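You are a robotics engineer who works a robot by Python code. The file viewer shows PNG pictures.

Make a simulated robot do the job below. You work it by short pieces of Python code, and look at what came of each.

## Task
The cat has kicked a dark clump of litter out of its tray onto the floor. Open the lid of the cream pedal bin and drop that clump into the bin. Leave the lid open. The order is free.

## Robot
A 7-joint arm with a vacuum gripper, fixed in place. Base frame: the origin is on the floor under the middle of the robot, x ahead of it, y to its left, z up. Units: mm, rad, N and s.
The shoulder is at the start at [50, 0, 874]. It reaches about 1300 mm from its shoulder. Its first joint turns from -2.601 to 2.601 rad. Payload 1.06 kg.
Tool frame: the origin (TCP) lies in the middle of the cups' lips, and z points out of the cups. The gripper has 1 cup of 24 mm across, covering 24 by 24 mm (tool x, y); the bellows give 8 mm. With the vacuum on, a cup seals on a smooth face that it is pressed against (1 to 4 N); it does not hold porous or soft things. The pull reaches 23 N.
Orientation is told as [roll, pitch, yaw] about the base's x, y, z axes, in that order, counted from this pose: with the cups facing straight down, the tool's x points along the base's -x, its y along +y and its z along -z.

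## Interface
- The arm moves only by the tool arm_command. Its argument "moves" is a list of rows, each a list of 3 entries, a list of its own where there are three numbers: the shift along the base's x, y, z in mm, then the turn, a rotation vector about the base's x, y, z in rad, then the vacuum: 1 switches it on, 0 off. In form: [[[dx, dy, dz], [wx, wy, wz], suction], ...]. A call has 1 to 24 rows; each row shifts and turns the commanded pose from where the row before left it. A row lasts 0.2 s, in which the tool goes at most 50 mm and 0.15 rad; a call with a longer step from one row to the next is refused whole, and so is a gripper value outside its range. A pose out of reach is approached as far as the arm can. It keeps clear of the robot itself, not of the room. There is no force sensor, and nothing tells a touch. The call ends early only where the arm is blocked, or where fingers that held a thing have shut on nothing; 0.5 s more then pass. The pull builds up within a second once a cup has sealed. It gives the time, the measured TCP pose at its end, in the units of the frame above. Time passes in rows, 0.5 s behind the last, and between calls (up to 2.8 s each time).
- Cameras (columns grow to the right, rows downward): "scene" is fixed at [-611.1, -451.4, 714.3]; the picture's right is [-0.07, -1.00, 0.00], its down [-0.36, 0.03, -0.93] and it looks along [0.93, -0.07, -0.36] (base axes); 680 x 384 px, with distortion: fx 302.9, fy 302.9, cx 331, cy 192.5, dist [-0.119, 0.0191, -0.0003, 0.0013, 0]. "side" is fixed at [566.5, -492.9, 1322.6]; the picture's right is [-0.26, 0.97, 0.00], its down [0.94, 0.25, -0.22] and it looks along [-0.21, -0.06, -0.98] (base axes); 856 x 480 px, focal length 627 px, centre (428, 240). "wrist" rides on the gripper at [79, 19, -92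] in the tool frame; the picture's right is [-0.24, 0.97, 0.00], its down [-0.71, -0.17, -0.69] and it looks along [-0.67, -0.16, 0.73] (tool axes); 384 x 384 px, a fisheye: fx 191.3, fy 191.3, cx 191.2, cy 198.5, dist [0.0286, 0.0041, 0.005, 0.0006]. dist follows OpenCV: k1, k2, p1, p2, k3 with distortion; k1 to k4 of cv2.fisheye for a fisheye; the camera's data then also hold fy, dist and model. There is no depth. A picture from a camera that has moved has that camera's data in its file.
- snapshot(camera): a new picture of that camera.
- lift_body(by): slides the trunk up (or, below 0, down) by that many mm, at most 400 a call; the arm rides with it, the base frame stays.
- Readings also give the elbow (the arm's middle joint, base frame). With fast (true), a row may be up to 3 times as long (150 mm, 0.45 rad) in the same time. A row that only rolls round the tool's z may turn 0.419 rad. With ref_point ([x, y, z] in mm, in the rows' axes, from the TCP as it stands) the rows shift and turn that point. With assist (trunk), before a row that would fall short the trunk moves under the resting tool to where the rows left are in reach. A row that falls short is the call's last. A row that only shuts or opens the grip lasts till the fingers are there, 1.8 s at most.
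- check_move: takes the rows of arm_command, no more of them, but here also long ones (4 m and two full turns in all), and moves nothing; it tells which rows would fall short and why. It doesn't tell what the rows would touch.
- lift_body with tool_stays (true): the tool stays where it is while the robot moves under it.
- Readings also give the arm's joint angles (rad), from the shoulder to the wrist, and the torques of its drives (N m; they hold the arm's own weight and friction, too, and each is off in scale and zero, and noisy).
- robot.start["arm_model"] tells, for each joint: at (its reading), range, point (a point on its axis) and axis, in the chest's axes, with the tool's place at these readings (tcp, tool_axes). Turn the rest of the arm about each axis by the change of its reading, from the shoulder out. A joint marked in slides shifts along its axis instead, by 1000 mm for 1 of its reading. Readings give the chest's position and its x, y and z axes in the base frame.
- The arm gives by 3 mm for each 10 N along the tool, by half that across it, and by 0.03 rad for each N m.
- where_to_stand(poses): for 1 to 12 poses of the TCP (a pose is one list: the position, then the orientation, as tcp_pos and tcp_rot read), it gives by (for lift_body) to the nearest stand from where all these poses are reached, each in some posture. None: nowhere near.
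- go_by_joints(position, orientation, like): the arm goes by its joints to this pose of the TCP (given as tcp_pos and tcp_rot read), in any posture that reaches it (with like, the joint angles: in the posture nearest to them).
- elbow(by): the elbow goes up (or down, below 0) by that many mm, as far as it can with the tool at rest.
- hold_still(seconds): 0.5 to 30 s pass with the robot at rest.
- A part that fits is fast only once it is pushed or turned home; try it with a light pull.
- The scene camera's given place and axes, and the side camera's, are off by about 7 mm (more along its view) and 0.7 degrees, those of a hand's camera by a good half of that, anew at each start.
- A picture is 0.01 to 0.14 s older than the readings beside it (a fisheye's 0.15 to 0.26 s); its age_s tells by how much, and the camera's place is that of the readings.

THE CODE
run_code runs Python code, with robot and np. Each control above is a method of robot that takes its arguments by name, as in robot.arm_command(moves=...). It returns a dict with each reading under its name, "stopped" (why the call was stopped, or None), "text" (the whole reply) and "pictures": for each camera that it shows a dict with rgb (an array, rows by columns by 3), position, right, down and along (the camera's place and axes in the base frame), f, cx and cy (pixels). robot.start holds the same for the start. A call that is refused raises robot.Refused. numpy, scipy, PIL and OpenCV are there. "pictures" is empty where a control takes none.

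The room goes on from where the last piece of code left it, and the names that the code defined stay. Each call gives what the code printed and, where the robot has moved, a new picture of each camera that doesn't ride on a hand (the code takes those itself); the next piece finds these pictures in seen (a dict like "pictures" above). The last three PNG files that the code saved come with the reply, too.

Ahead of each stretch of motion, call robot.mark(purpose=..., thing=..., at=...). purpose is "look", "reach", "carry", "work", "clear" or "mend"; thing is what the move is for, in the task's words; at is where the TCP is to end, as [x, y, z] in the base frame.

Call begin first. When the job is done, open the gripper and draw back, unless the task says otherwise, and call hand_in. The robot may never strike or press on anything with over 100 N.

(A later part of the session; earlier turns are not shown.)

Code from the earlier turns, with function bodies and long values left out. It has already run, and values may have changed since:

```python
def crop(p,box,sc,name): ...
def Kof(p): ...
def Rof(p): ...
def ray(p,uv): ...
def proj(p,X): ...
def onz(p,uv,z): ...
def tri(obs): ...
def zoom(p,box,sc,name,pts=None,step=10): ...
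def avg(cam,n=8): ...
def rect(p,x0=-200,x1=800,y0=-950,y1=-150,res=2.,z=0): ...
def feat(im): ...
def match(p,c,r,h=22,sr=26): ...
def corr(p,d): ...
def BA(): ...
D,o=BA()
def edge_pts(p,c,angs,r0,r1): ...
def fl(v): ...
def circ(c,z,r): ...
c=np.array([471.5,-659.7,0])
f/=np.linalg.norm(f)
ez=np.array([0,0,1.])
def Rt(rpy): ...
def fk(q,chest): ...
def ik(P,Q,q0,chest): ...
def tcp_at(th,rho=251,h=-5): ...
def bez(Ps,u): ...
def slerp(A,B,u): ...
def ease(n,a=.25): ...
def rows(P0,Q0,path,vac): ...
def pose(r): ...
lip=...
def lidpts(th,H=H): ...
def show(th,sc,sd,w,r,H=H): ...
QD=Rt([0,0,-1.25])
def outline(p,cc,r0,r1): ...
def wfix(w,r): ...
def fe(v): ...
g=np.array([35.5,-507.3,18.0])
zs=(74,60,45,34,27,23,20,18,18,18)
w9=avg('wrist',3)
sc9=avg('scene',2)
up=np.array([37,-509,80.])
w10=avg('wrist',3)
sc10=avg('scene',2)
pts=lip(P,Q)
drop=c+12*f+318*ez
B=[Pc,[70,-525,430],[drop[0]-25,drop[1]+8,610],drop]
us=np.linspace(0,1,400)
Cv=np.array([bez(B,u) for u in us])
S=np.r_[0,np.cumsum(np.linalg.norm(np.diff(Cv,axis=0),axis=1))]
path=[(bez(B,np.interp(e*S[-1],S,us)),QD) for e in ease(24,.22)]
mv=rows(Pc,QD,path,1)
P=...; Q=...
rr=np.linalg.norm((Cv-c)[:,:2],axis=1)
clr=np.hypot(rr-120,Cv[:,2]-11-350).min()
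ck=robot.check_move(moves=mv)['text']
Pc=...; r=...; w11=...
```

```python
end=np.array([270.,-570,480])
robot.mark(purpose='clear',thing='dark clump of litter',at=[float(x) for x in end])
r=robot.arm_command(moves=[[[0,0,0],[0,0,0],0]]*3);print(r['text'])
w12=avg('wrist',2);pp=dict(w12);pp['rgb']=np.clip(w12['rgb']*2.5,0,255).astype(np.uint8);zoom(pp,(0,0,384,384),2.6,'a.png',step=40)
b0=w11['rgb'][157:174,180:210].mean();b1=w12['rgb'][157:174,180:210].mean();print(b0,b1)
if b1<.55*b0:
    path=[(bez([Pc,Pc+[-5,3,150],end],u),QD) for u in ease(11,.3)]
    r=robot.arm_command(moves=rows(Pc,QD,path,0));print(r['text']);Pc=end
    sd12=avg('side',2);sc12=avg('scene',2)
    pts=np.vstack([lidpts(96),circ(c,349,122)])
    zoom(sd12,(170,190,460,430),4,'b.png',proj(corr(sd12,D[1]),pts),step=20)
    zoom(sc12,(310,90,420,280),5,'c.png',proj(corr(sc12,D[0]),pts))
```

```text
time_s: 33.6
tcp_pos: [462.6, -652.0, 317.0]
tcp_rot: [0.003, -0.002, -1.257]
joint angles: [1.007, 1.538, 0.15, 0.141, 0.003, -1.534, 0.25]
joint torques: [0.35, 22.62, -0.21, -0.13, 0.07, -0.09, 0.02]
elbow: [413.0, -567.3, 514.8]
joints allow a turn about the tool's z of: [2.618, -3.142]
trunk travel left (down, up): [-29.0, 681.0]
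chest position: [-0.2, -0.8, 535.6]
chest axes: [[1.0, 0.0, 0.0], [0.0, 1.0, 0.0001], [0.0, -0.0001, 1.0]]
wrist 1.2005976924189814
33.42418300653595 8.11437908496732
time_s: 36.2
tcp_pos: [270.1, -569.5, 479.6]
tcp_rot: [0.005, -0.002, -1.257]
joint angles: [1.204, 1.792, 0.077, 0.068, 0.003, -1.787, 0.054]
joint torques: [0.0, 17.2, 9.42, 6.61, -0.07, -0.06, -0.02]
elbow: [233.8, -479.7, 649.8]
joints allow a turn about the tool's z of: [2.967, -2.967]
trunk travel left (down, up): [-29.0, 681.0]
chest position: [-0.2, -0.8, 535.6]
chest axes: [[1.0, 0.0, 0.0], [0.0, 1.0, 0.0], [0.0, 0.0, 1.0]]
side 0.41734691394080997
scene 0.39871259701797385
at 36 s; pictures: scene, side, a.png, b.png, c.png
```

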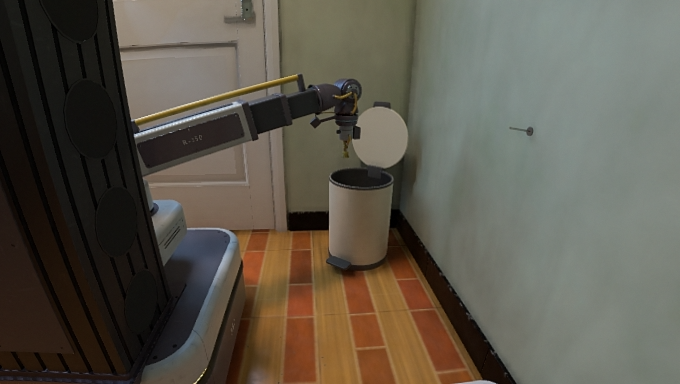

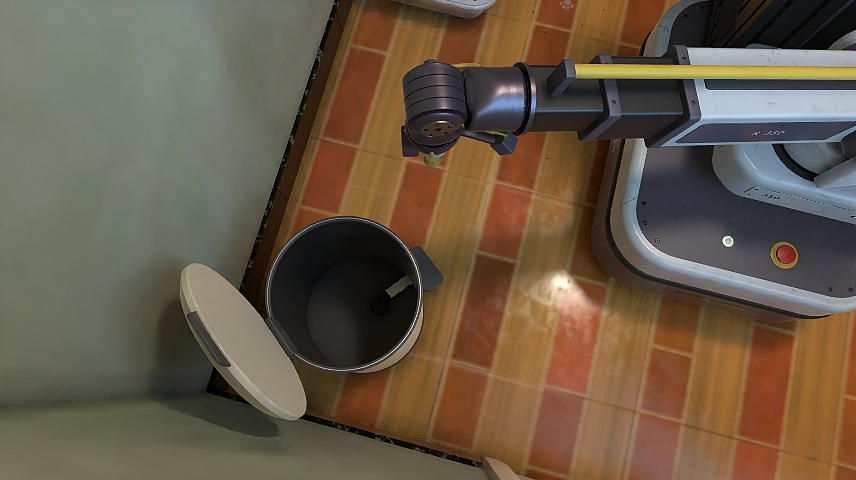

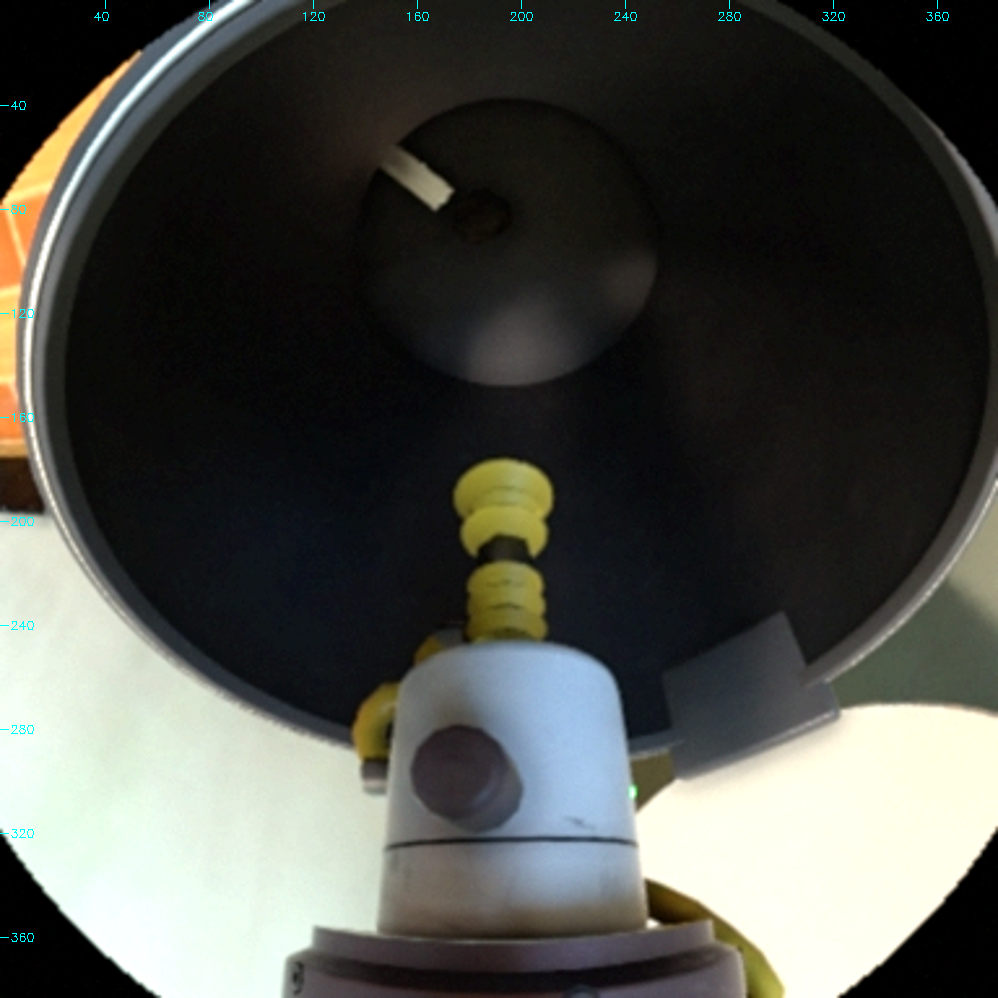

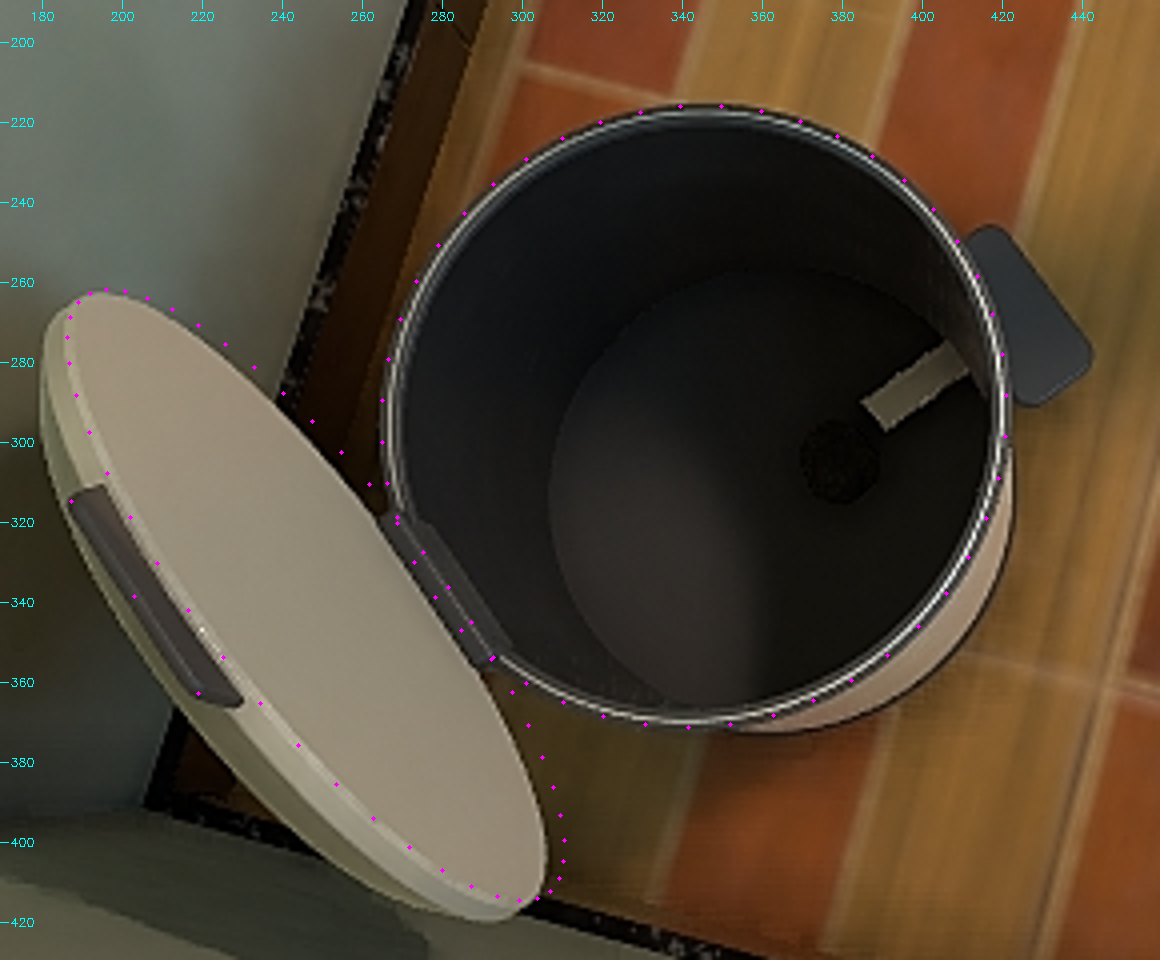

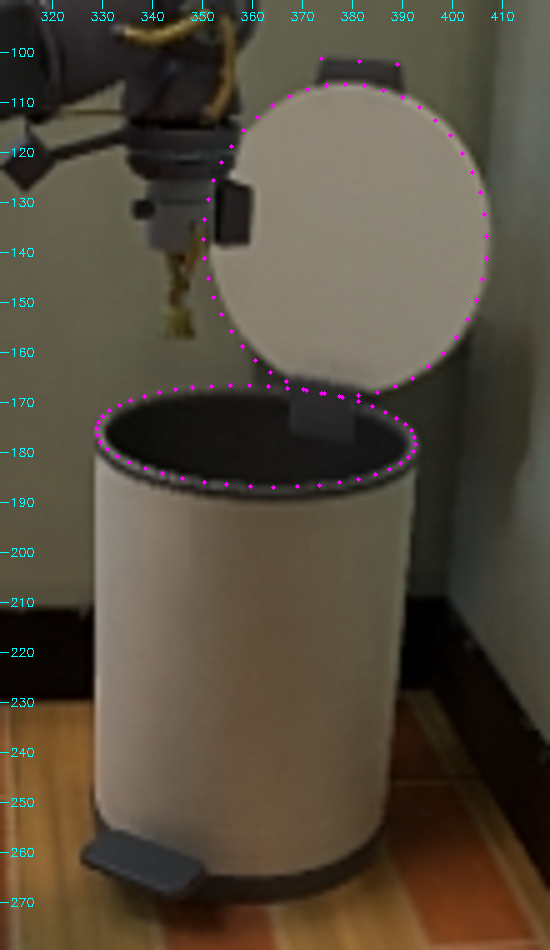

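Request:
hand_in()

```text
Handed in.
```

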